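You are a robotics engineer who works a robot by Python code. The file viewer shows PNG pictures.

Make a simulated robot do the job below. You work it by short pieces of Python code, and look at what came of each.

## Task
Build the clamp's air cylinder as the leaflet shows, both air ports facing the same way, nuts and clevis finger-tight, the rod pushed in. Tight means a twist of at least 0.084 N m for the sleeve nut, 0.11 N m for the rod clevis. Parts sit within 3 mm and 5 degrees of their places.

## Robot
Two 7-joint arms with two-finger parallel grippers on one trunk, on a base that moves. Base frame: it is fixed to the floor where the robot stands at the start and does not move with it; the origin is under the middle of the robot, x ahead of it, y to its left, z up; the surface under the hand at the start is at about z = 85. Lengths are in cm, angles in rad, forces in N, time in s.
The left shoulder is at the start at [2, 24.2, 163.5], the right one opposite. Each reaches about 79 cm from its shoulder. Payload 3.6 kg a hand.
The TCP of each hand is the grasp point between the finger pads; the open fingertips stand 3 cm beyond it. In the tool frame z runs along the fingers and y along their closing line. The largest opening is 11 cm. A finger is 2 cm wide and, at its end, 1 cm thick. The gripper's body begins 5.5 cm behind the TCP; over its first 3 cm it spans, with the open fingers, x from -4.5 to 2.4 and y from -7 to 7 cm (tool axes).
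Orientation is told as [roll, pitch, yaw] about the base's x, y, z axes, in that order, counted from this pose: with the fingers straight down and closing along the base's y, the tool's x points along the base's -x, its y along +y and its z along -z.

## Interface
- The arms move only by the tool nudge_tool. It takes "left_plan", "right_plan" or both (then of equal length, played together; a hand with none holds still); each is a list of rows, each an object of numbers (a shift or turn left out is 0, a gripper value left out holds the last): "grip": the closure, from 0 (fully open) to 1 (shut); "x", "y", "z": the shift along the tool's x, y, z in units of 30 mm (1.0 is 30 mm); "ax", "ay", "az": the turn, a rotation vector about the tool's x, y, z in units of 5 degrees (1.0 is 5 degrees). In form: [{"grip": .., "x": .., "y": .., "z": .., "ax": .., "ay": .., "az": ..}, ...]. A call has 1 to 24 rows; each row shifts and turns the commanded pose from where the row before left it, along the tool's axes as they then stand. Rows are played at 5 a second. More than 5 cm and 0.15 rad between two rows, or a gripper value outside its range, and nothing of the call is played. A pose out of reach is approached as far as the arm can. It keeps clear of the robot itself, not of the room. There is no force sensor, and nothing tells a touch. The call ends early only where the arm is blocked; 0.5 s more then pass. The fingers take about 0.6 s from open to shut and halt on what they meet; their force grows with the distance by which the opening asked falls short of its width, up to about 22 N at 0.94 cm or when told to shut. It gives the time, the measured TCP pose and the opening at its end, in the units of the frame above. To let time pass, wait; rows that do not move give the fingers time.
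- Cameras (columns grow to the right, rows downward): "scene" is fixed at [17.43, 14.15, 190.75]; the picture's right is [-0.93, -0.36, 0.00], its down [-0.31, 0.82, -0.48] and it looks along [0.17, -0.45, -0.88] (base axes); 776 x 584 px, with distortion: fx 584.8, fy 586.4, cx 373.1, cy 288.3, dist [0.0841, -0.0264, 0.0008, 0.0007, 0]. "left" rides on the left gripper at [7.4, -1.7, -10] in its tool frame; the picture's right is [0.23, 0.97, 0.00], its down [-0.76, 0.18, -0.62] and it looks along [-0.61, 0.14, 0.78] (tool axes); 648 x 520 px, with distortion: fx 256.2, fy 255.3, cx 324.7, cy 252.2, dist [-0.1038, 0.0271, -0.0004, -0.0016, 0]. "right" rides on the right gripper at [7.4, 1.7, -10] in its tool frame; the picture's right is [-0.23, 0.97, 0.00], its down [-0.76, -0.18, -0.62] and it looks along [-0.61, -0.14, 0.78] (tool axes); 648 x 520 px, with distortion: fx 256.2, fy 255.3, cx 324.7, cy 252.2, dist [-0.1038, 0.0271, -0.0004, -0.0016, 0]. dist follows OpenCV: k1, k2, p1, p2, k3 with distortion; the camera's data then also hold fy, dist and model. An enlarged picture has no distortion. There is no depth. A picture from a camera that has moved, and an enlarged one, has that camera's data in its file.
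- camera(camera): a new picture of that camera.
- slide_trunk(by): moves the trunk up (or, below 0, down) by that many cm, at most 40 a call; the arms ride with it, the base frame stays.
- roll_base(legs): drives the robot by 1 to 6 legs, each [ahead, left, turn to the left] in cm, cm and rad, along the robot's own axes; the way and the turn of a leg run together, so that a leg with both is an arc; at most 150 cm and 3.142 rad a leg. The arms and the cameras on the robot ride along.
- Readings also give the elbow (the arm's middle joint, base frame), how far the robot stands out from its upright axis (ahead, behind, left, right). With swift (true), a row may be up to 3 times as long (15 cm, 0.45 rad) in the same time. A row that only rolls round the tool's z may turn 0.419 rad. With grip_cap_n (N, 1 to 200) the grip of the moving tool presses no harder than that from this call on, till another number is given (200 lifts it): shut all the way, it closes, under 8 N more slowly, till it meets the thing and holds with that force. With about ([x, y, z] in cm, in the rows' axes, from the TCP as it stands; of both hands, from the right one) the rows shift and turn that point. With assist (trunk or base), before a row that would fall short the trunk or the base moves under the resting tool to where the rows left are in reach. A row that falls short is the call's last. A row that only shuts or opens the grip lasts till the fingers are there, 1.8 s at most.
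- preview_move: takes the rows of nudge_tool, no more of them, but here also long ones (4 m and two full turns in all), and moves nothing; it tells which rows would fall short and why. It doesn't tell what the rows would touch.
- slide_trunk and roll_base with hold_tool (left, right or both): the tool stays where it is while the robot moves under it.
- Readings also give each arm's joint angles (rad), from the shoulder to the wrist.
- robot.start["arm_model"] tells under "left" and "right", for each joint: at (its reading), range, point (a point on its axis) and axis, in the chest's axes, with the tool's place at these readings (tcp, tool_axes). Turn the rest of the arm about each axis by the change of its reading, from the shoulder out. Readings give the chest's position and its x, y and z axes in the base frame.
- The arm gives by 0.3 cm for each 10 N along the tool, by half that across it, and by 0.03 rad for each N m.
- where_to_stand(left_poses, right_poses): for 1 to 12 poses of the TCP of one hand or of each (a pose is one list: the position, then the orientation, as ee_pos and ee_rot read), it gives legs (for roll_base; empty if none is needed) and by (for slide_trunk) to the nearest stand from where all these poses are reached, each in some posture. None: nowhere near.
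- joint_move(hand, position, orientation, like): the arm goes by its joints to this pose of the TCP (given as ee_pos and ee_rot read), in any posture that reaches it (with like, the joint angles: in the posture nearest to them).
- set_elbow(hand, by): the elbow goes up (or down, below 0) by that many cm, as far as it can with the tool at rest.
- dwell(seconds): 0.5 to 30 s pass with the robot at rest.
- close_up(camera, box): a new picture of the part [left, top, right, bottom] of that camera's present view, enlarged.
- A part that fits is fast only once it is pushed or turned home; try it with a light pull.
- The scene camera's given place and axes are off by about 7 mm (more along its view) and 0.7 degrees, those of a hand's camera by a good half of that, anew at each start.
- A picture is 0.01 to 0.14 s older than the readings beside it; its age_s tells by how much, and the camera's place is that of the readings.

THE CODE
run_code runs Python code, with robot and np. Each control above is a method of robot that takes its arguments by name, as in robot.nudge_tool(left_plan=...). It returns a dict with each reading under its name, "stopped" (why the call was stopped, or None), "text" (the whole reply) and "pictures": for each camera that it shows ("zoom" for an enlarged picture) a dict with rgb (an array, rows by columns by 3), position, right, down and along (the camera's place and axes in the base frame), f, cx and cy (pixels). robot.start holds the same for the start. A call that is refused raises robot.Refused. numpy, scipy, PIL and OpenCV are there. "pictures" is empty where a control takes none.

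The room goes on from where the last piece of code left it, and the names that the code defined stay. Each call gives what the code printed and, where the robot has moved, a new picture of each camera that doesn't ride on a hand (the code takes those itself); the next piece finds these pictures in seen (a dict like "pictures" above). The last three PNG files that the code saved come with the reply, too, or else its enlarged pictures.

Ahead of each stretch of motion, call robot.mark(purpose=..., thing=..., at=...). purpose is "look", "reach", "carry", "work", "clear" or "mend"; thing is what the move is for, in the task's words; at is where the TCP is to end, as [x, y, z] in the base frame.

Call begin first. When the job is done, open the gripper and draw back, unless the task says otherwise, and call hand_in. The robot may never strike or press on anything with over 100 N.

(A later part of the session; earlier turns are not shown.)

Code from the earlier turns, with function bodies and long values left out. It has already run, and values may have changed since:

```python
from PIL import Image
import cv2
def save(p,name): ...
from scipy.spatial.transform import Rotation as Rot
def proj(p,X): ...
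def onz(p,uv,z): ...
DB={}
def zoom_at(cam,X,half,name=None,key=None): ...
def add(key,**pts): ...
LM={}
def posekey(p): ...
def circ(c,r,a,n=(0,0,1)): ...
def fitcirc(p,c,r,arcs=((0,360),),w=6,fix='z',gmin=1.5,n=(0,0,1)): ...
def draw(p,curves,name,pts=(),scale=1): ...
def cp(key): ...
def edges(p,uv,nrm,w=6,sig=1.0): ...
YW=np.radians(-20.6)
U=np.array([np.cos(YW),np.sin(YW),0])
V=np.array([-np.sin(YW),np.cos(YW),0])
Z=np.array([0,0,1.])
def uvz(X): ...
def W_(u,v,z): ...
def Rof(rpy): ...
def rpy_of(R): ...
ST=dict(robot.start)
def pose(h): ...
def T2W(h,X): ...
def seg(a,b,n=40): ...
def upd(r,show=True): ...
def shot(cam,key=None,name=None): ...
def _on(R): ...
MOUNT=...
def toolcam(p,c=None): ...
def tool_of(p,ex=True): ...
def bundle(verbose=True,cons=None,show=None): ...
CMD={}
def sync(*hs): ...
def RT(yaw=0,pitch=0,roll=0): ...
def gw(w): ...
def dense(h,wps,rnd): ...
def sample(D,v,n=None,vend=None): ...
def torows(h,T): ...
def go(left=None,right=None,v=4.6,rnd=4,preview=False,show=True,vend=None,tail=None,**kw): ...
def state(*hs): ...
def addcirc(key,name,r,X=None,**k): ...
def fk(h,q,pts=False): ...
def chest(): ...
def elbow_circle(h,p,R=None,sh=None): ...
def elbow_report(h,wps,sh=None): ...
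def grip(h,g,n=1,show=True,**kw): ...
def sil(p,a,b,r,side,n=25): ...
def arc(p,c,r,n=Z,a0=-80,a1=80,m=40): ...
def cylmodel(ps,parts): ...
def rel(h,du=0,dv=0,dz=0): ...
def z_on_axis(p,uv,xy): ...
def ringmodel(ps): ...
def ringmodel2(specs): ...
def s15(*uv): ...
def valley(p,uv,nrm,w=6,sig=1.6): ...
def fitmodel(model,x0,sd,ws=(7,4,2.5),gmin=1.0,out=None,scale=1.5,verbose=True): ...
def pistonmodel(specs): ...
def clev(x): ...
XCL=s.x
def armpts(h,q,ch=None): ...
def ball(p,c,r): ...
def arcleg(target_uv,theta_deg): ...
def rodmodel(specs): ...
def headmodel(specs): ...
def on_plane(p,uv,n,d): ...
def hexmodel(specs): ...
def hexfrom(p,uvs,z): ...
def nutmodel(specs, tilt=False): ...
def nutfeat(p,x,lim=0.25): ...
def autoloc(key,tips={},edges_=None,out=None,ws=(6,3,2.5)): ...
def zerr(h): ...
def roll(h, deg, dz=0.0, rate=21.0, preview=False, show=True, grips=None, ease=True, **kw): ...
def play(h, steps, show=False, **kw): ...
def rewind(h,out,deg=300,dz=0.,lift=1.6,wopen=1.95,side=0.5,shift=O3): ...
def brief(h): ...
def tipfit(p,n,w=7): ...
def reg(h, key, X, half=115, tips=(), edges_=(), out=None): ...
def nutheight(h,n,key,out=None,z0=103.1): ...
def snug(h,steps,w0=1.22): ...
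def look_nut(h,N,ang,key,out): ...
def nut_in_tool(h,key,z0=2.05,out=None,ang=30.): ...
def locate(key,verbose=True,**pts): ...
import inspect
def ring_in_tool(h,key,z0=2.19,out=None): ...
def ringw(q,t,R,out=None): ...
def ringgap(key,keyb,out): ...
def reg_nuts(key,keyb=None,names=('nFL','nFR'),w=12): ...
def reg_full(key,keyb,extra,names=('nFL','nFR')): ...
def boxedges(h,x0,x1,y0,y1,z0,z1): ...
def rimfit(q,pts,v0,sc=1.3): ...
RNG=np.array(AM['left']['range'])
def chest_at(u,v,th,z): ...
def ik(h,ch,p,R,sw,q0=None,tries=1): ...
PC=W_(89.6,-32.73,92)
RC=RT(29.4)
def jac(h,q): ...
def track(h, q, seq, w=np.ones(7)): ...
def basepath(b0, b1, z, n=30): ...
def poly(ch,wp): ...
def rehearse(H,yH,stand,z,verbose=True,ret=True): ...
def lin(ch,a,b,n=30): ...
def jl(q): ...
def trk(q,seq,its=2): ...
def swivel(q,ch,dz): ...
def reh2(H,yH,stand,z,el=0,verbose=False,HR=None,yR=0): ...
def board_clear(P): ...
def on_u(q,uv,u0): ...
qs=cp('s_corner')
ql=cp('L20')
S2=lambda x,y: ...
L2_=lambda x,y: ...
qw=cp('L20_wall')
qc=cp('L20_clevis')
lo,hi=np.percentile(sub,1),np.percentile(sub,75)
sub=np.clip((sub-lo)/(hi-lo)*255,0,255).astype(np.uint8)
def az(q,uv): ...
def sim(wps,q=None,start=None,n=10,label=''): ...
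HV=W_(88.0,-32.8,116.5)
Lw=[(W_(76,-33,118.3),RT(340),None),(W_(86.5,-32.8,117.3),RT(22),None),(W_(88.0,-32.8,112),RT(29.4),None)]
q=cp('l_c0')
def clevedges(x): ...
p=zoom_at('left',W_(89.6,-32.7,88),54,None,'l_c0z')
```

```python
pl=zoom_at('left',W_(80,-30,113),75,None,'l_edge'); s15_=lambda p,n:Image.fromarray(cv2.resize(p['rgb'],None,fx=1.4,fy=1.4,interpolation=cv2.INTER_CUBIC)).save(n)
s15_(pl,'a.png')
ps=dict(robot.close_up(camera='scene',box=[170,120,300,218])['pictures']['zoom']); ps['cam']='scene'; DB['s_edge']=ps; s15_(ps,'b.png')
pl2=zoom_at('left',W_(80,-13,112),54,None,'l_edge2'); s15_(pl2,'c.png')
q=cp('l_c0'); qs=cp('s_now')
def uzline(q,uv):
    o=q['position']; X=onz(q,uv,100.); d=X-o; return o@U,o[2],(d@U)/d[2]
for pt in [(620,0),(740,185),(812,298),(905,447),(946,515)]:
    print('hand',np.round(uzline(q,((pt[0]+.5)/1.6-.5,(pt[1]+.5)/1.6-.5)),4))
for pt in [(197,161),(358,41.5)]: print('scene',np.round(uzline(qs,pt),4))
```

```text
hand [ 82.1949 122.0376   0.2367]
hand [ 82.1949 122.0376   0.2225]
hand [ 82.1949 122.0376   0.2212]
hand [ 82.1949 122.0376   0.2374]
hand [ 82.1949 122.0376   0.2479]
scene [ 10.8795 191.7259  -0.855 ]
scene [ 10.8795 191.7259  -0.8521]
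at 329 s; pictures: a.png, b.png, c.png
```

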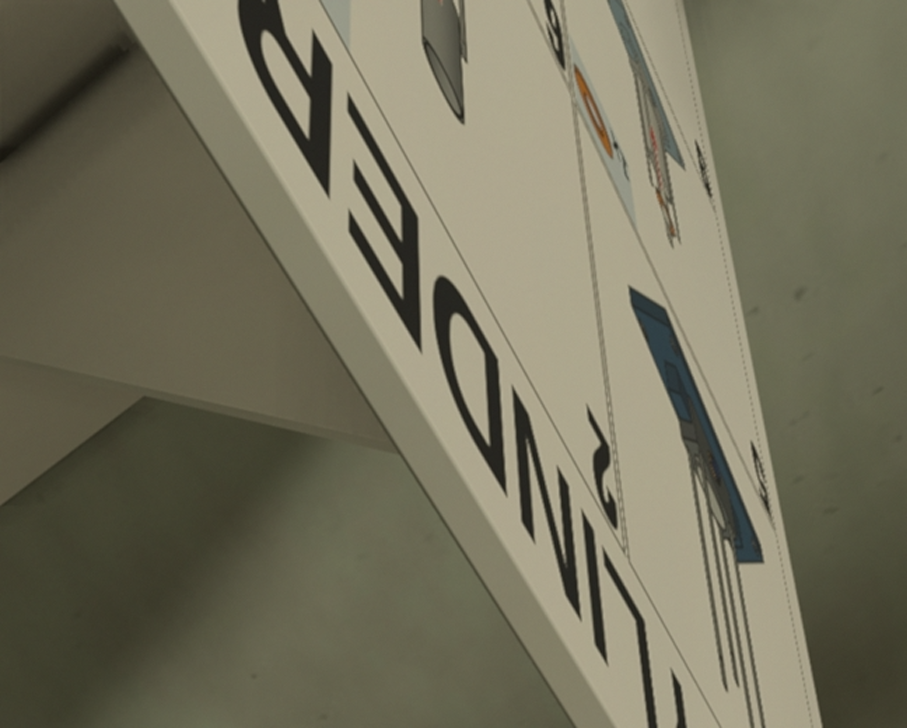

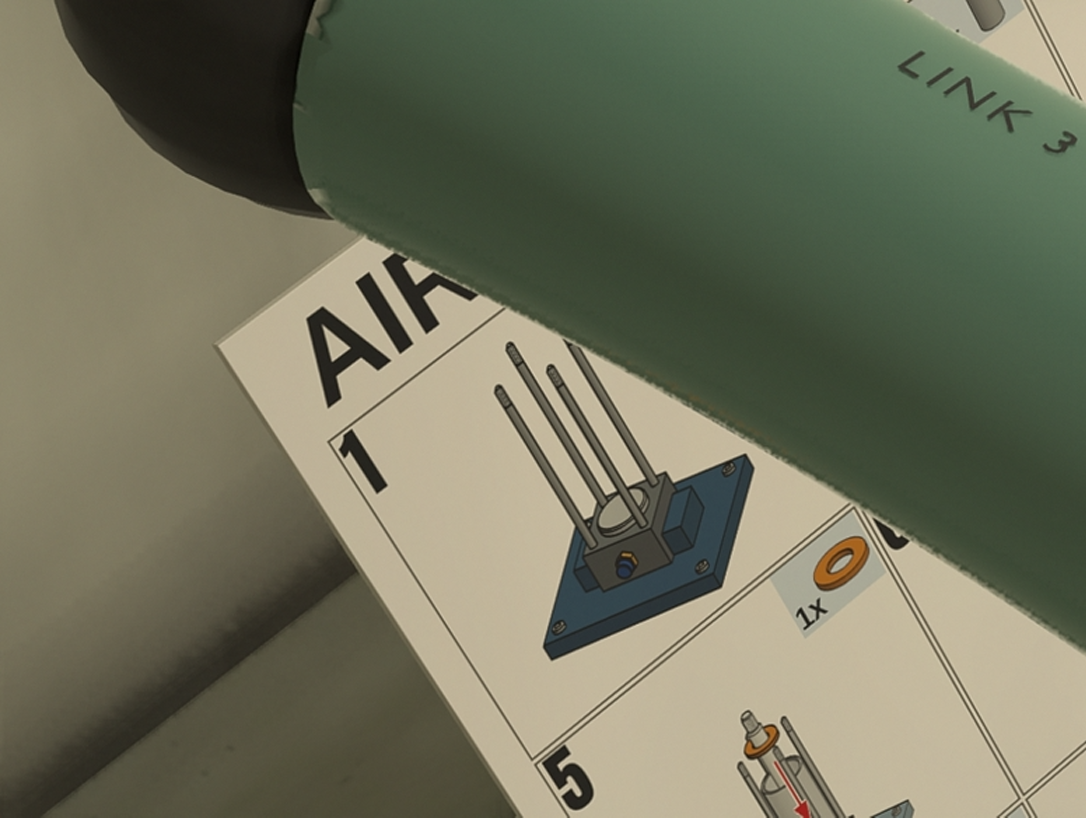

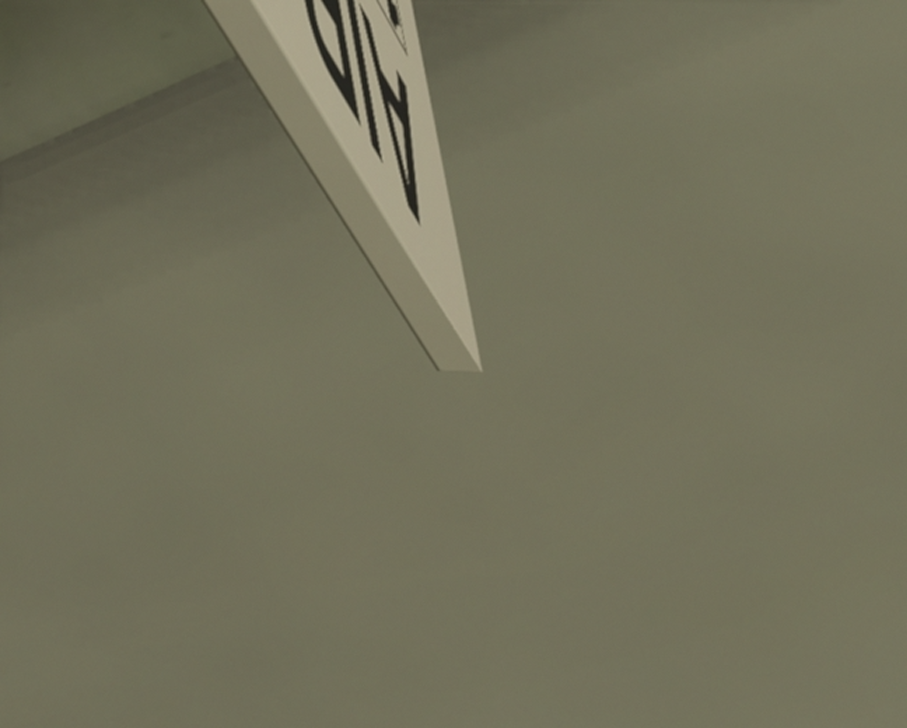

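```python
def cambox(h,sx,sy,z0,z1):
    m,Rm=MOUNT[h]; p,R=pose(h)
    # axes of the camera in the tool frame
    r_=np.array([0.23,0.97,0]); d_=np.array([-0.76,0.18,-0.62]); a_=np.array([-0.61,0.14,0.78])
    C=[m+r_*x+d_*y+a_*z for x in(-sx,sx) for y in(-sy,sy) for z in(z0,z1)]; idx=[(x,y,z) for x in(0,1) for y in(0,1) for z in(0,1)]; o=[]
    for i in range(8):
        for j in range(i):
            if sum(a!=b for a,b in zip(idx[i],idx[j]))==1: o.append(T2W(h,np.linspace(C[i],C[j],25)))
    return o,np.array(C)
print(MOUNT['left'][0])
o,C_=cambox('left',1.15,1.15,-2.2,0.0); print(np.round(C_,2)); print('u min rel tcp',(T2W('left',C_)@U).min()-pose('left')[0]@U)
p=zoom_at('scene',T2W('left',[5,-1,-10])[0],65,None,'s_cam'); draw(cp('s_cam'),o+boxedges('left',-2.2,2.2,-5.6,5.6,-10.4,-5.5),'a.png',scale=1.4)
q=cp('l_c0z'); x=fitmodel(lambda x:[(q,X) for X in clevedges(np.r_[x,XCL[3:]])],XCL[:3],[.3,.3,3],ws=(4,2.5),gmin=0.5,verbose=False); print('clevis',np.round(x,2),'tcp',uvz(tool_of(DB['l_c0z'])[0]),'cmd',uvz(CMD['left'][0]))
```

```text
[  7.38  -1.72 -10.04]
[[  9.33  -3.35 -11.04]
 [  7.99  -3.04  -9.33]
 [  7.58  -2.94 -12.47]
 [  6.24  -2.63 -10.75]
 [  9.86  -1.12 -11.04]
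 [  8.52  -0.81  -9.33]
 [  8.11  -0.71 -12.47]
 [  6.77  -0.4  -10.75]]
u min rel tcp -8.089936073405156
clevis [ 89.61 -32.75  29.11] tcp [ 88.12 -32.7  112.14] cmd [ 88.  -32.8 112. ]
at 329 s; pictures: a.png
```

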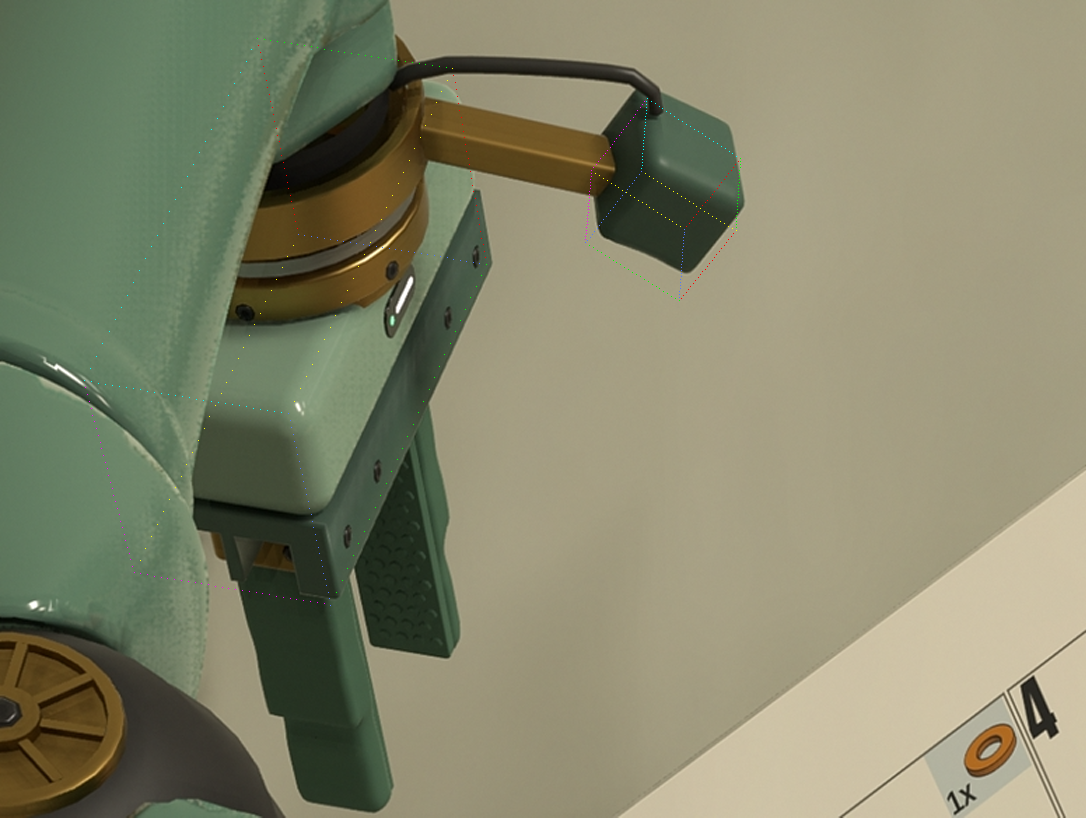

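```python
def board_clear(P):
    e,w=P[4],P[5]; a=np.array([e@U,e[2]]); b=np.array([w@U,w[2]]); t=np.linspace(0,1,80)[:,None]; L=a+t*(b-a); return min(np.linalg.norm(L-pt,axis=1).min() for pt in ([79.75,111.1],[79.4,111.3])),np.degrees(np.arctan2(a[1]-b[1],b[0]-a[0]))
RC=RT(29.3)
Lw=[(W_(89.17,-32.87,107.5),RC,None),(W_(89.17,-32.87,97.5),RC,None),(W_(89.42,-32.87,94.3),RC,gw(3.7))]
sim(Lw+[(W_(89.6,-32.75,91.3),RC)])
go(left=Lw,rnd=2,v=2.2,vend=3)
p=zoom_at('left',W_(89.6,-32.7,88.5),80,None,'l_c1'); q=cp('l_c1')
x=fitmodel(lambda x:[(q,X) for X in clevedges(np.r_[x,XCL[3:]])],[89.61,-32.75,29.1],[.3,.3,3],ws=(9,4,2.5),gmin=0.5,verbose=False,out=['a.png'],scale=1.4); print('clevis',np.round(x,2),'tcp',uvz(tool_of(DB['l_c1'])[0]),'cmd',uvz(CMD['left'][0]))
p=zoom_at('scene',W_(84,-30,112),80,'b.png','s_c1')
```

```text
[ 89.17 -32.87 107.5 ] q [ 1.98  1.29 -2.08  1.17  2.26 -1.72  1.92] margin 0.48(j3) clear 16.9 slope 12 elbow [ 68.78 -12.61 129.95]
[ 89.17 -32.87  97.5 ] q [ 1.72  1.22 -2.12  1.08  2.22 -1.38  1.74] margin 0.45(j3) clear 9.6 slope 33 elbow [ 69.16 -14.82 127.11]
[ 89.42 -32.87  94.3 ] q [ 1.62  1.17 -2.11  1.    2.25 -1.29  1.66] margin 0.45(j3) clear 7.5 slope 36 elbow [ 69.22 -16.29 125.74]
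[ 89.6  -32.75  91.3 ] q [ 1.52  1.12 -2.1   0.91  2.29 -1.21  1.59] margin 0.45(j3) clear 5.6 slope 39 elbow [ 69.12 -17.68 124.14]
left uvz [ 89.44 -32.88  94.37] rpy [-0.2 -0.2 29.2] err [ 0.02 -0.01  0.07] [-0.2  -0.2  -0.11] w 3.75 elbow [ 69.31 -16.12 125.97] q [ 1.61  1.18 -2.1   1.01  2.24 -1.28  1.66]
t 331.0 chest [ 15.99 -28.4  127.99]
clevis [ 89.44 -32.77  29.21] tcp [ 89.34 -32.85  94.32] cmd [ 89.42 -32.87  94.3 ]
at 331 s; pictures: scene, a.png, b.png
```

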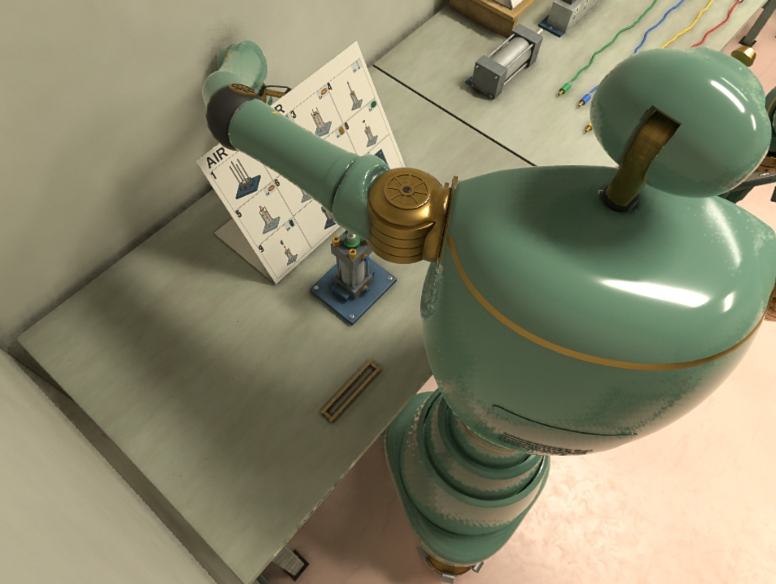

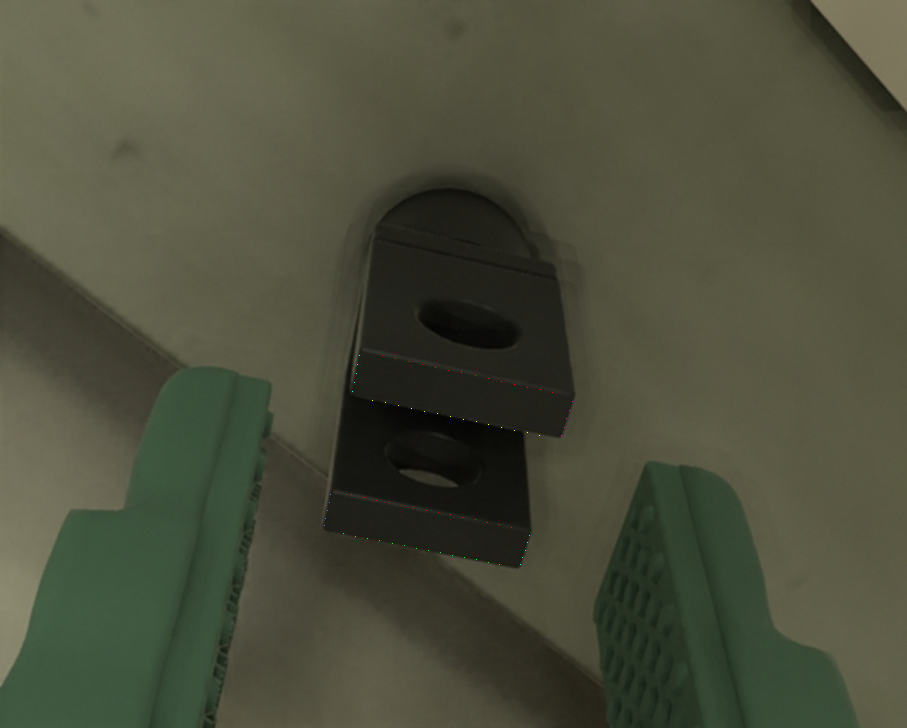

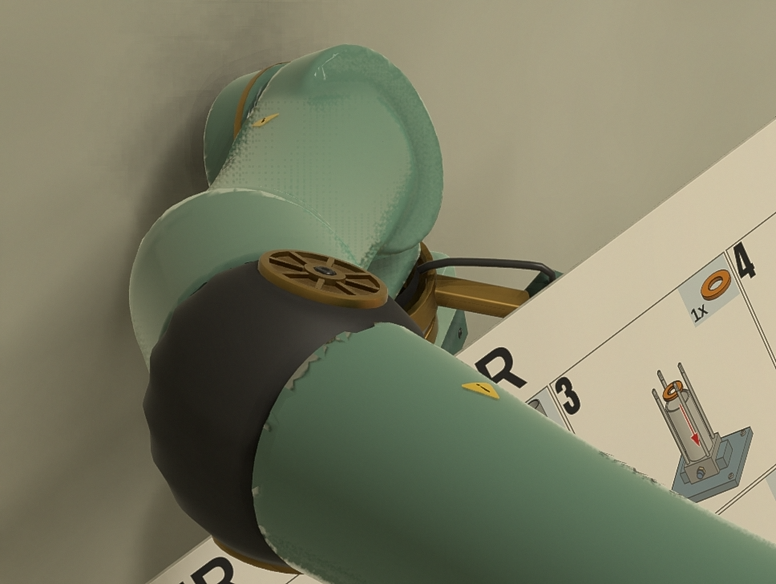

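```python
go(left=[(rel('left',0.1,0.08,-1.0),None,None),(rel('left',0.1,0.08,-3.0),None,gw(3.2))],rnd=0.8,v=0.9,vend=2.5)
p=zoom_at('left',W_(89.6,-32.7,88.5),80,None,'l_c2'); q=cp('l_c2')
x=fitmodel(lambda x:[(q,X) for X in clevedges(np.r_[x,XCL[3:]])],[89.5,-32.76,29.1],[.3,.3,3],ws=(10,4,2.5),gmin=0.5,verbose=False,out=['a.png'],scale=1.4); t,R=tool_of(DB['l_c2']); print('clevis',np.round(x,2),'tcp',uvz(t),'in tool',np.round(R.T@(W_(x[0],x[1],90.43)-t),2))
print(board_clear(armpts('left',ST['left_joint angles'])[0]))
```

```text
left uvz [ 89.57 -32.62  91.28] rpy [-0.1 -0.1 29.3] err [ 0.05  0.17 -0.02] [-0.1  -0.13  0.01] w 3.28 elbow [ 68.96 -17.54 123.84] q [ 1.5   1.13 -2.08  0.92  2.28 -1.22  1.59]
t 332.8 chest [ 15.99 -28.4  127.99]
clevis [ 89.51 -32.72  29.46] tcp [ 89.56 -32.71  91.27] in tool [0.06 0.02 0.84]
(np.float64(5.542090467409116), np.float64(38.88861178562954))
at 333 s; pictures: scene, a.png
```

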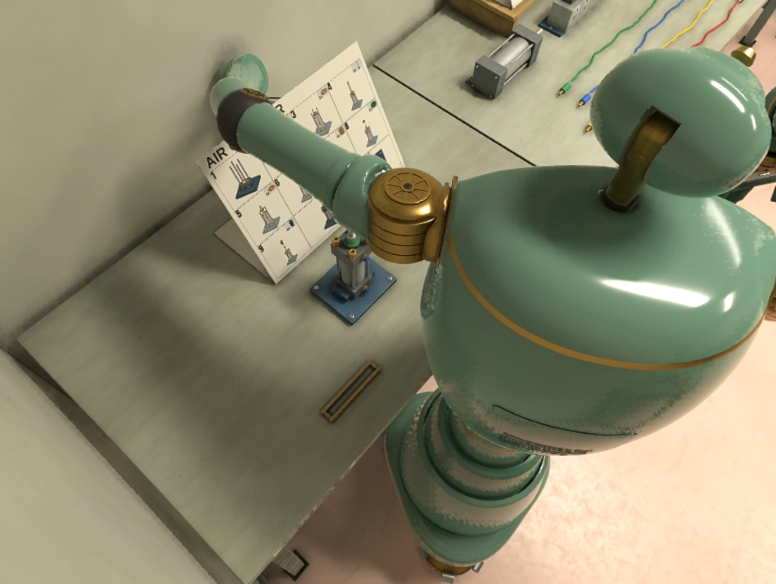

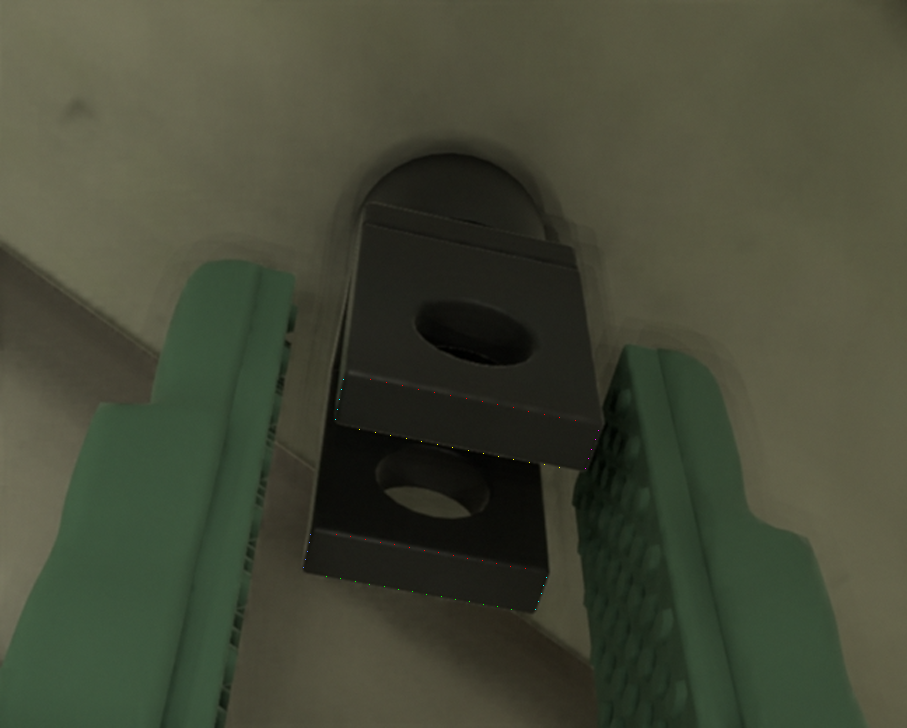

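```python
grip('left',1.0)
def clev_in_tool(key,out=None,x0=(0.06,0.02,0.84,0.,0.,0.),half=80):
    p=zoom_at('left',T2W('left',[0,0,2.8])[0],half,None,key); q=toolcam(p)
    def m(x):
        Rr=Rot.from_euler('xyz',np.radians(x[3:6])).as_matrix(); c=np.array(x[:3]); w,d,t,H_,h1,h2=XCL[3:9]; P=lambda i,j,z:c+Rr@np.array([i,j,z]); o=[]
        for s in(-1,1):
            C_=[P(s*w,d,0),P(s*w,-d,0),P(s*(w-t),-d,0),P(s*(w-t),d,0)]
            o+=[np.linspace(C_[i]*.9+C_[(i+1)%4]*.1,C_[i]*.1+C_[(i+1)%4]*.9,14) for i in (1,3)][:0]
            o+=[np.linspace(P(s*w,d*.85,0),P(s*w,-d*.85,0),16),np.linspace(P(s*(w-t),d*.85,0),P(s*(w-t),-d*.85,0),16)]
        o+=[np.linspace(P(w,-d,.2),P(w,-d,1.2),8),np.linspace(P(w,d,.2),P(w,d,1.2),8),np.linspace(P(w,d*.85,H_-h2),P(w,-d*.85,H_-h2),16)]
        a=np.radians(np.linspace(-60,35,30)); o.append(np.array([P(XCL[9]*np.cos(t_),XCL[9]*np.sin(t_),H_) for t_ in a]))
        return [(q,X) for X in o]
    x=fitmodel(m,x0,[.2,.1,.1,1,2,2],ws=(6,3,2.5),gmin=0.4,out=[out],scale=1.4)
    bot=x[:3]+Rot.from_euler('xyz',np.radians(x[3:6])).as_matrix()@[0,0,XCL[6]]
    print('clevis top in tool',np.round(x,2),'bottom',np.round(bot,2)); return x,bot
xc,bot=clev_in_tool('l_c3',out='a.png')
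b_now=(14.66,-26.21,-59.44); b0=(8.85,-29.8,-0.66)
for yR,HR,b1 in ((29,W_(64,-33,119),b0),(0,W_(64,-33,119),b0),(15,W_(64,-32,119),(10,-28.5,-10))):
    print(yR,b1); q=sim([(W_(89.3,-32.75,97),RC),(W_(89.3,-32.75,108),RC),(W_(87,-32.8,119.5),RC),(W_(76,-33,120.3),RT((yR+29)/2)),(HR,RT(yR))])
    Q,PP=trk(q,[(chest_at(*b,127.7),HR,RT(yR)) for b in basepath(b_now,b1,0,20)]); mg=np.minimum(Q-RNG[:,0],RNG[:,1]-Q); print('G',np.round(Q[-1],2),'margin %.2f(j%d)'%(mg.min(),mg.min(0).argmin()+1))
    chf=chest_at(*b1,127.7); Q,PP=trk(Q[-1],lin(chf,(HR,RT(yR)),(W_(52.4,-22.7,111),RT(yR)),10)); print('H',np.round(Q[-1],2),uvz(PP[-1][3]))
    for dy in (30,-300):
        Q2,PP=trk(Q[-1],[(chf,W_(52.4,-22.7,111),RT(yR+a)) for a in np.linspace(0,dy,40)]); print('  roll',dy,np.round(Q2[-1],2),uvz(PP[-1][3]))
```

```text
left uvz [ 89.36 -32.9   91.31] rpy [-0.1 -0.1 29.3] err [-0.16 -0.11  0.01] [-0.1  -0.13  0.01] w 2.39 elbow [ 68.96 -17.54 123.84] q [ 1.51  1.13 -2.08  0.92  2.27 -1.22  1.6 ]
t 334.2 chest [ 16.   -28.39 127.99]
fit ['16/16:-0.3', '13/16:1.8', '16/16:0.1', '16/16:-0.1', '1/8:-0.1', '8/8:-0.0', '0/16:0.0', '30/30:-0.1']
clevis top in tool [ 0.08 -0.03  0.8  -0.04  0.56 -0.02] bottom [ 0.14 -0.02  6.18]
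29 (8.85, -29.8, -0.66)
[ 89.3  -32.75  97.  ] q [ 1.69  1.22 -2.09  1.06  2.22 -1.37  1.72] margin 0.47(j3) clear 9.3 slope 33 elbow [ 69.03 -15.11 126.77]
[ 89.3  -32.75 108.  ] q [ 1.97  1.29 -2.05  1.15  2.26 -1.75  1.92] margin 0.48(j3) clear 17.2 slope 10 elbow [ 68.63 -12.67 129.96]
[ 87.  -32.8 119.5] q [ 2.26  1.3  -2.03  1.23  2.44 -2.19  2.22] margin 0.42(j5) clear 23.9 slope -18 elbow [ 68.06 -11.59 132.95]
[ 76.  -33.  120.3] q [ 2.44  1.47 -2.05  1.77  2.59 -2.36  2.73] margin 0.27(j7) clear 23.8 slope -52 elbow [ 66.93  -6.82 130.83]
[ 64. -33. 119.] q [ 2.49  1.53 -2.05  2.23  2.68 -2.33  3.13] margin -0.13(j7) clear 24.5 slope -124 elbow [ 66.44  -5.37 129.61]
G [ 1.91 -0.13 -1.73  0.73  2.55 -2.01  2.04] margin -0.12(j7)
H [ 1.91  0.42 -1.81  1.78  2.28 -1.67  2.34] [ 42.74   4.26 134.41]
  roll 30 [ 1.99  0.4  -1.91  1.78  2.3  -1.57  2.8 ] [ 42.36   3.65 136.53]
  roll -300 [ 1.22  0.3  -0.96  1.78  2.73 -3.08 -1.95] [ 42.39   0.86 116.49]
0 (8.85, -29.8, -0.66)
[ 89.3  -32.75  97.  ] q [ 1.69  1.22 -2.09  1.06  2.22 -1.37  1.72] margin 0.47(j3) clear 9.3 slope 33 elbow [ 69.03 -15.11 126.77]
[ 89.3  -32.75 108.  ] q [ 1.97  1.29 -2.05  1.15  2.26 -1.75  1.92] margin 0.48(j3) clear 17.2 slope 10 elbow [ 68.63 -12.67 129.96]
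[ 87.  -32.8 119.5] q [ 2.26  1.3  -2.03  1.23  2.44 -2.19  2.22] margin 0.42(j5) clear 23.9 slope -18 elbow [ 68.06 -11.59 132.95]
[ 76.  -33.  120.3] q [ 2.41  1.47 -2.02  1.77  2.59 -2.36  2.48] margin 0.28(j5) clear 23.7 slope -53 elbow [ 66.95  -6.84 130.75]
[ 64. -33. 119.] q [ 2.45  1.53 -2.01  2.23  2.68 -2.33  2.62] margin 0.18(j5) clear 24.5 slope -124 elbow [ 66.45  -5.38 129.56]
G [ 1.9  -0.13 -1.7   0.73  2.53 -2.03  1.55] margin 0.18(j5)
H [ 1.88  0.43 -1.78  1.78  2.28 -1.7   1.85] [ 42.83   4.38 133.82]
  roll 30 [ 1.96  0.41 -1.88  1.78  2.3  -1.6   2.31] [ 42.48   3.84 135.93]
  roll -300 [ 1.22  0.3  -0.96  1.78  2.78 -3.12 -2.41] [ 42.38   0.84 116.45]
15 (10, -28.5, -10)
[ 89.3  -32.75  97.  ] q [ 1.69  1.22 -2.09  1.06  2.22 -1.37  1.72] margin 0.47(j3) clear 9.3 slope 33 elbow [ 69.03 -15.11 126.77]
[ 89.3  -32.75 108.  ] q [ 1.97  1.29 -2.05  1.15  2.26 -1.75  1.92] margin 0.48(j3) clear 17.2 slope 10 elbow [ 68.63 -12.67 129.96]
[ 87.  -32.8 119.5] q [ 2.26  1.3  -2.03  1.23  2.44 -2.19  2.22] margin 0.42(j5) clear 23.9 slope -18 elbow [ 68.06 -11.59 132.95]
[ 76.  -33.  120.3] q [ 2.43  1.47 -2.04  1.77  2.59 -2.36  2.61] margin 0.28(j5) clear 23.7 slope -52 elbow [ 66.94  -6.83 130.79]
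[ 64. -32. 119.] q [ 2.49  1.57 -2.02  2.24  2.72 -2.39  2.91] margin 0.09(j7) clear 24.1 slope -120 elbow [ 66.13  -4.61 128.78]
G [ 1.97  0.2  -1.76  1.16  2.53 -1.93  1.99] margin 0.09(j7)
H [ 1.94  0.61 -1.84  1.98  2.26 -1.67  2.26] [ 47.32   5.44 134.64]
  roll 30 [ 2.02  0.59 -1.94  1.98  2.26 -1.57  2.73] [ 46.95   4.96 136.58]
  roll -300 [ 1.2   0.49 -0.94  1.98  2.7  -2.94 -2.13] [ 47.09   2.42 116.63]
at 334 s; pictures: scene, a.png
```

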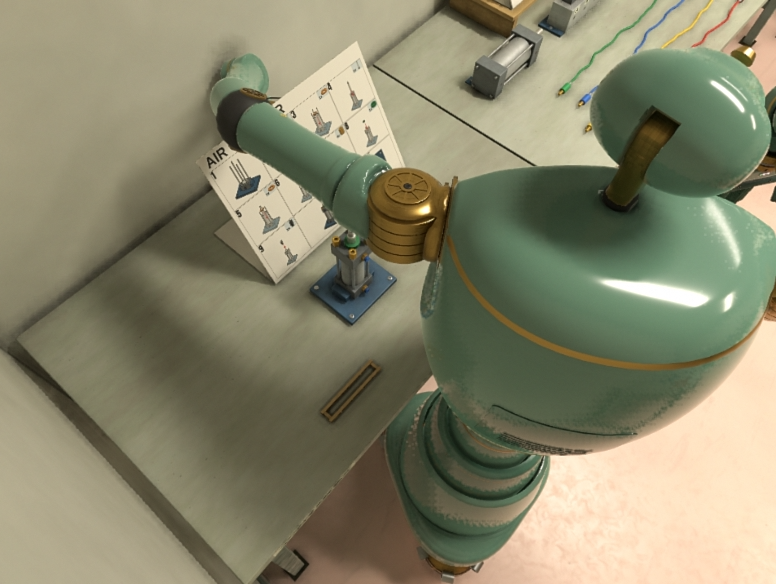

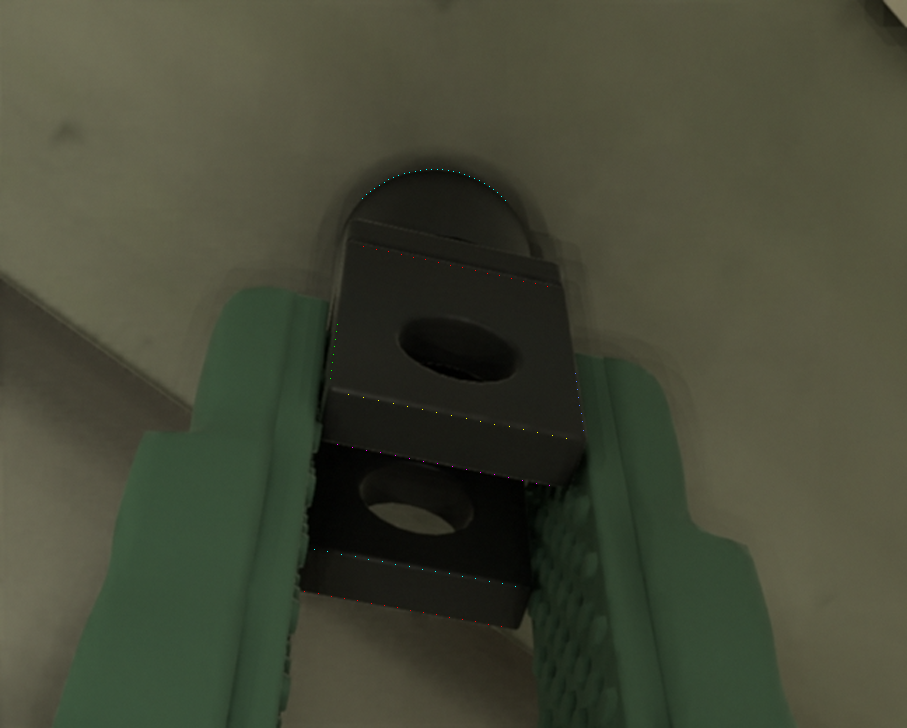

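```python
robot.mark(purpose='carry',thing='rod clevis',at=list(map(float,W_(52.42,-22.7,110.5))))
HR=W_(64,-33,119)
Lw=[(W_(89.5,-32.8,92.8),RC,None),(W_(89.25,-32.8,96.5),RC,None),(W_(89.25,-32.8,108),RC,None),(W_(87,-32.8,119.8),RC,None),(W_(76,-33,120.6),RT(14),None),(HR,RT(0),None)]
go(left=Lw,preview=True,v=3.2)
go(left=Lw,rnd=2.5,v=3.2)
xc,bot=clev_in_tool('l_c4',out='a.png',x0=xc)
print(arcleg((8.85,-29.8),0))
```

```text
19 rows; every row is in reach
left uvz [ 64.05 -32.88 119.2 ] rpy [-0.1 -0.3  0.3] err [0.05 0.12 0.2 ] [-0.15 -0.25  0.26] w 2.39 elbow [ 66.68  -5.39 129.99] q [ 2.27  1.53 -1.84  2.23  2.67 -2.33  2.63]
t 338.4 chest [ 16.03 -28.23 128.2 ]
fit ['16/16:-0.1', '13/16:1.5', '16/16:-0.3', '16/16:0.2', '7/8:-0.2', '2/8:2.4', '6/16:0.6', '30/30:0.1']
clevis top in tool [ 0.1  -0.07  0.78 -0.46  0.46 -0.52] bottom [ 0.15 -0.02  6.16]
[-3.4147558726911313, -6.276618272160783, 1.037462174089168]
at 338 s; pictures: scene, a.png
```

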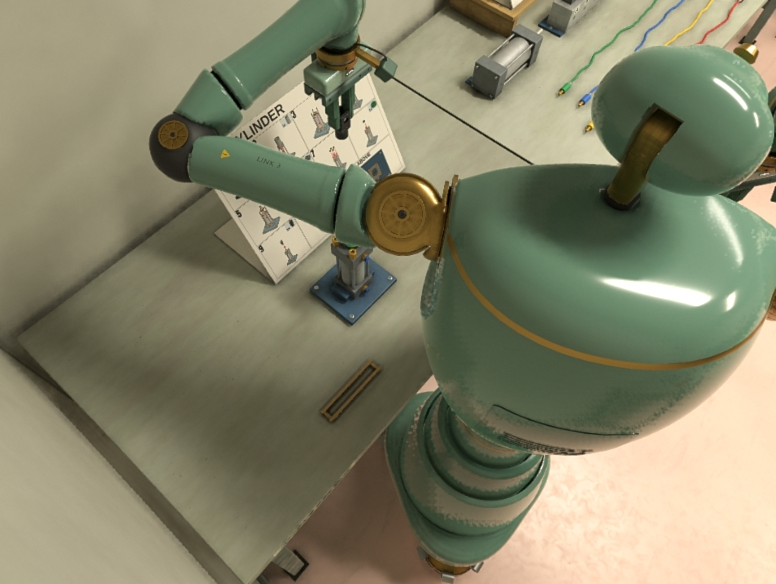

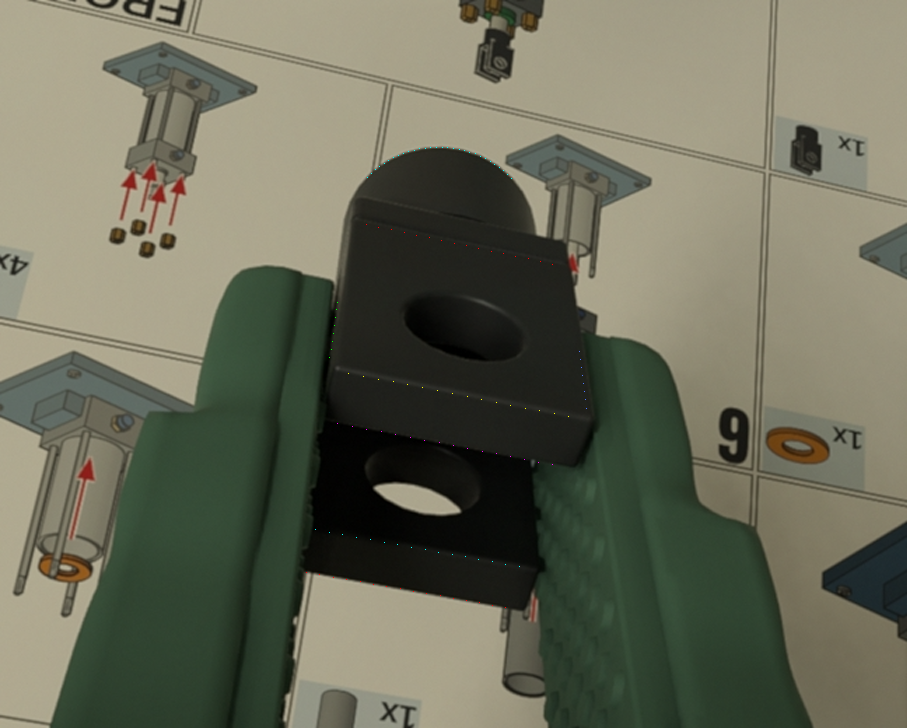

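```python
r=robot.roll_base(legs=[arcleg((9.5,-29.8),-1.5)],hold_tool='left'); upd(r)
x,y,hh=ST['robot x, y, heading']; print('base',uvz([x,y,0]),np.degrees(hh-YW))
sync()
for yy in (40,50):
    q=sim([(W_(54,-24.5,115),RT(yy-5)),(W_(52.4,-22.7,112.5),RT(yy))]); chf=chest()
    Q2,PP=trk(q,[(chf,W_(52.4,-22.7,111),RT(yy+a)) for a in np.linspace(0,-270,40)]); print('  roll',np.round(Q2[-1],2),uvz(PP[-1][3]))
```

```text
left uvz [ 63.95 -33.04 119.07] rpy(deg, table) [-0.23 -0.06  0.03] w 2.39 elbow [ 45.08 -11.4  134.1 ] q [ 1.85 -0.06 -1.59  0.85  2.45 -2.07  1.66]
right uvz [ 37.79 -56.23 113.11] rpy(deg, table) [-0.11  0.06 23.01] w 2.41 elbow [ 25.13 -82.42 133.21] q [ 2.07  1.2  -1.86  2.49  2.33 -1.84  1.4 ]
t 346.9 base [-1.71, -30.91, -0.391] chest [ 12.17 -29.5  128.38]
base [  9.27 -29.54   0.  ] -1.8026497896151887
[ 54.  -24.5 115. ] q [ 1.96  0.38 -1.78  1.71  2.38 -1.74  2.46] margin 0.34(j2) clear 34.1 slope 26 elbow [ 44.03   2.57 136.68]
[ 52.4 -22.7 112.5] q [ 1.94  0.45 -1.81  1.83  2.31 -1.68  2.56] margin 0.44(j7) clear 33.7 slope 40 elbow [ 43.66   4.56 135.8 ]
  roll [ 1.23  0.34 -1.    1.83  2.52 -2.82 -1.43] [ 43.47   1.82 117.46]
[ 54.  -24.5 115. ] q [ 1.99  0.37 -1.81  1.71  2.39 -1.7   2.61] margin 0.34(j2) clear 34.1 slope 30 elbow [ 43.83   2.41 137.47]
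[ 52.4 -22.7 112.5] q [ 1.97  0.44 -1.85  1.83  2.31 -1.63  2.71] margin 0.29(j7) clear 33.7 slope 44 elbow [ 43.49   4.36 136.65]
  roll [ 1.25  0.35 -1.03  1.83  2.47 -2.75 -1.31] [ 43.59   2.13 118.  ]
at 347 s; pictures: scene
```

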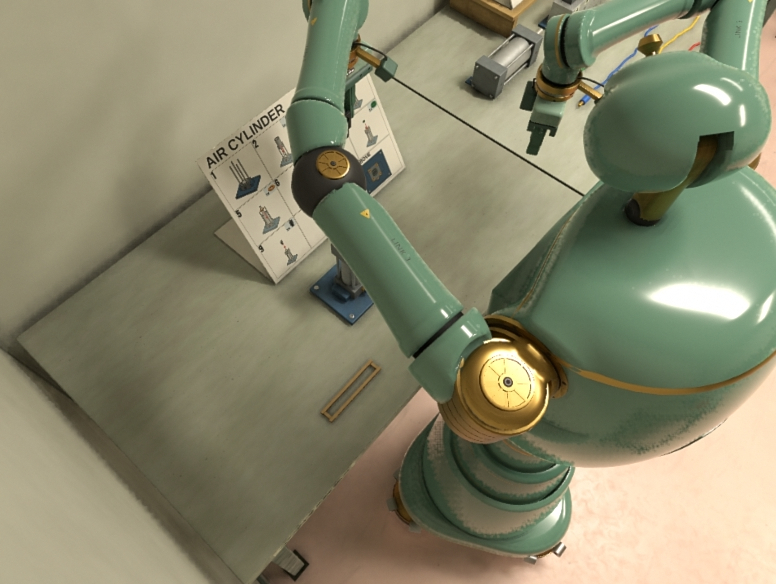

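```python
Lw=[(W_(53.2,-23.6,115.5),RT(44),None),(W_(52.3,-22.72,112.6),RT(48),None)]
go(left=Lw,rnd=2,vend=3.5)
p=zoom_at('left',W_(52.42,-22.7,103.5),100,'a.png','l_m0'); q=cp('l_m0')
for n in ['cFR','cFL','cNR','cNL','nFL','nNR','nFR','nNL','bNL','bFL','bNR','bFR']: print(n,np.round(proj(q,LM[n])[0],1))
p=zoom_at('scene',W_(52.42,-22.7,105),36,'b.png','s_m0')
xc,bot=clev_in_tool('l_c5',out='c.png',x0=xc)
```

```text
left uvz [ 52.2  -22.69 112.59] rpy [ 0.1  0.2 48.2] err [-0.1   0.03 -0.01] [-0.03  0.18  0.16] w 2.39 elbow [ 43.41   4.51 136.44] q [ 2.01  0.44 -1.85  1.84  2.35 -1.64  2.69]
t 349.1 chest [ 12.31 -29.65 127.24]
cFR [175.8 210. ]
cFL [282.7 372. ]
cNR [360.9  99.7]
cNL [450.5 288.5]
nFL [290.2 368.2]
nNR [350.1 159.7]
nFR [207.6 241.6]
nNL [422.1 302.3]
bNL [480.2 190.9]
bFL [290.5 291.6]
bNR [ 358.2 -102.9]
bFR [140.6  45.1]
fit ['16/16:-0.1', '5/16:2.2', '16/16:-0.2', '16/16:0.1', '2/8:-0.2', '8/8:0.1', '9/16:0.6', '29/30:0.1']
clevis top in tool [ 0.12 -0.03  0.76 -0.06  0.39 -0.11] bottom [ 0.16 -0.02  6.14]
at 349 s; pictures: scene, a.png, b.png, c.png
```

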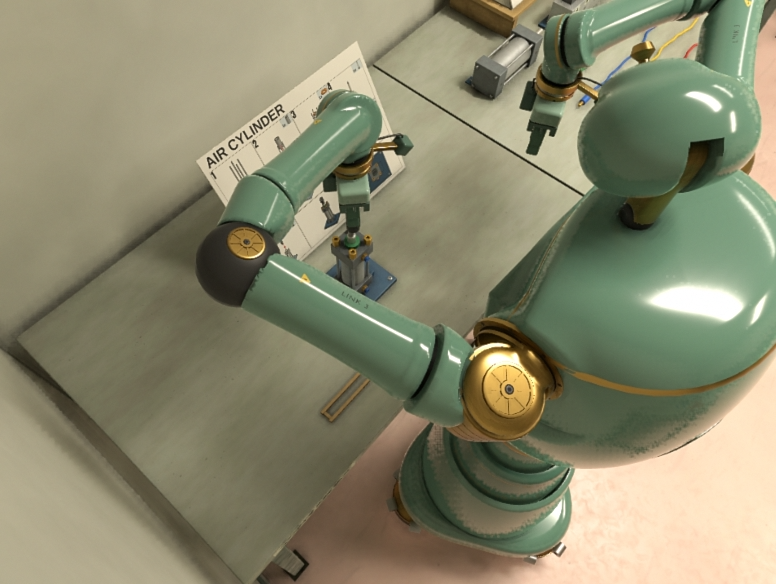

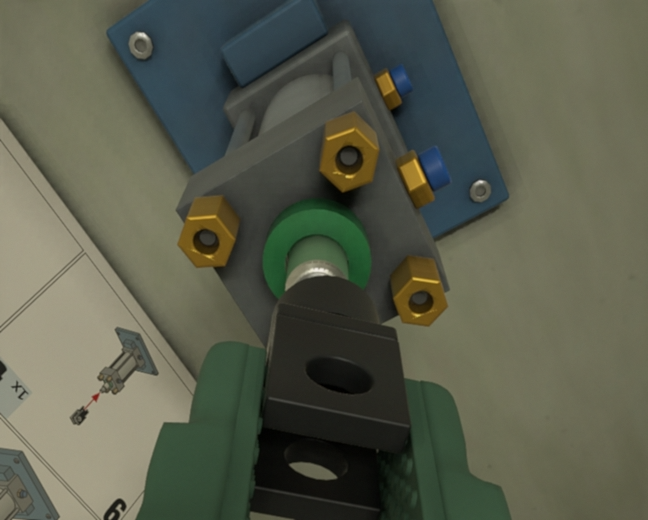

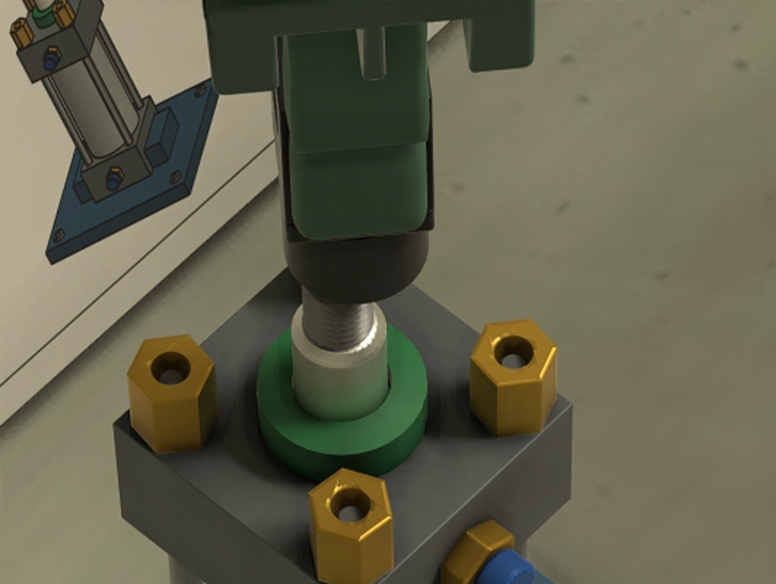

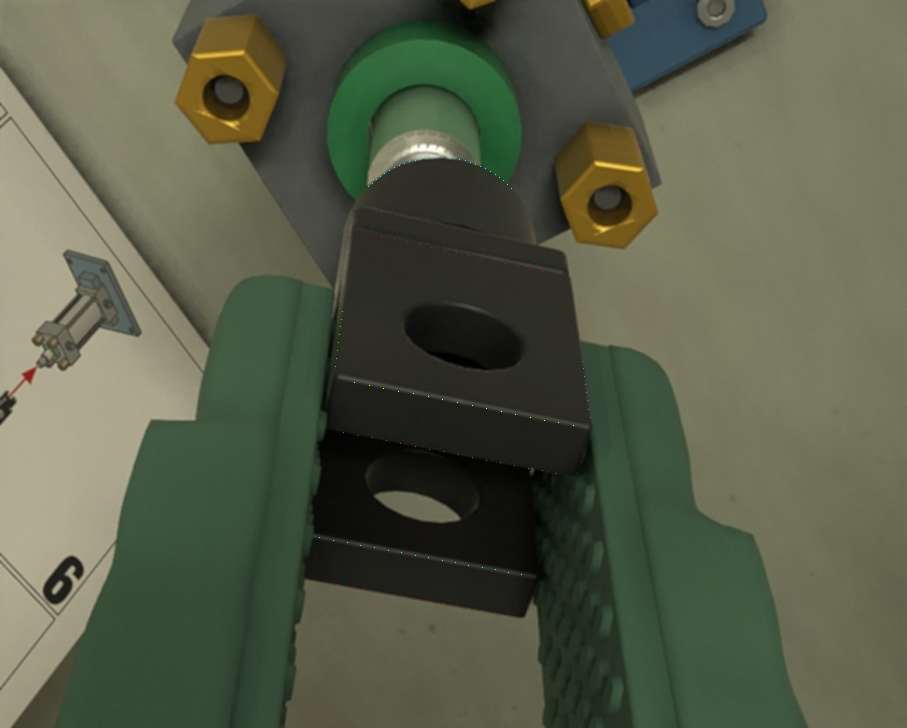

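```python
locate('l_m0',nNR=(348.5,159),nFR=(206,241.5),nNL=(420.5,302),bNL=(480,191),bFR=(140,45),verbose=False)
reg_full('l_m0','l_m0',dict(bNL=(480,191),bFR=(140,45)),names=('nNR','nFR','nNL'))
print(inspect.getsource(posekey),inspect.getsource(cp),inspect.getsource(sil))
def scene_reg(key,names=('nFL','nNR','nNL')):
    q=dict(cp(key)); d=[]
    for n in names:
        c,r,e,k=fitcirc(q,LM[n],0.334,w=9,fix='zr'); d.append(proj(q,c)[0]-proj(q,LM[n])[0])
    d=np.array(d); m=np.median(d,0); q['cx']=q['cx']+m[0]; q['cy']=q['cy']+m[1]; print('scene shift',np.round(d,1).tolist()); return q
qs=scene_reg('s_m0'); qh=cp('l_m0'); t,R=tool_of(DB['l_m0']); cb=t+R@bot; print('tcp',uvz(t),'clevis bottom',uvz(cb))
m=lambda x:[(qh,arc(qh,W_(*x),1.164,Z,-50,50)),(qs,arc(qs,W_(*x),1.164,Z,-75,75))]
x=fitmodel(m,uvz(cb),[.3,.3,.3],ws=(9,4,2.5),out=['a.png','b.png'],scale=1.3); print('clevis bottom',np.round(x,3))
def mr(x):
    b=W_(x[0],x[1],0); o=[(qs,sil(qs,b+Z*102.4,b+Z*103.8,0.8,s)) for s in(-1,1)]+[(qs,sil(qs,b+Z*104.5,b+Z*105.1,x[2],s)) for s in(-1,1)]
    return o+[(qh,sil(qh,b+Z*102.5,b+Z*103.6,0.8,s)) for s in(-1,1)]+[(qs,arc(qs,b+Z*x[3],0.8,Z,-70,70))]
xr=fitmodel(mr,[52.42,-22.69,0.6,104.0],[.3,.3,.05,.3],ws=(7,4,2.5),out=['c.png',None],scale=1.3); print('rod',np.round(xr,3))
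```

```text
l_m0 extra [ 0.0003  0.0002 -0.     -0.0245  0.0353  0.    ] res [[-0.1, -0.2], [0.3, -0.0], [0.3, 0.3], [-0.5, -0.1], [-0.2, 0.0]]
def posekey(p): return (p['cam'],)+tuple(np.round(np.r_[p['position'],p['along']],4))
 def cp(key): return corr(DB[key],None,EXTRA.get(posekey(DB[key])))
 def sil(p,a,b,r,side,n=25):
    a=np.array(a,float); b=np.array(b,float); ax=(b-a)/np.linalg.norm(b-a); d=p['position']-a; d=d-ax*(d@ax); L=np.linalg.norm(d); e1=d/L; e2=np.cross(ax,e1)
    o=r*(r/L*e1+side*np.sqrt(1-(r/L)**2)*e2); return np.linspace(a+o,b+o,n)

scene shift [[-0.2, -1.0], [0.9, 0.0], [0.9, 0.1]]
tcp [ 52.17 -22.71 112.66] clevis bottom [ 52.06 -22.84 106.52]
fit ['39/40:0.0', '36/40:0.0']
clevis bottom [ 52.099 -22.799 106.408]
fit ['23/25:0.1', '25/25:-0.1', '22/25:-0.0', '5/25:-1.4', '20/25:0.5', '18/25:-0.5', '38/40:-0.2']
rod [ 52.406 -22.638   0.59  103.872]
at 349 s; pictures: a.png, b.png, c.png
```

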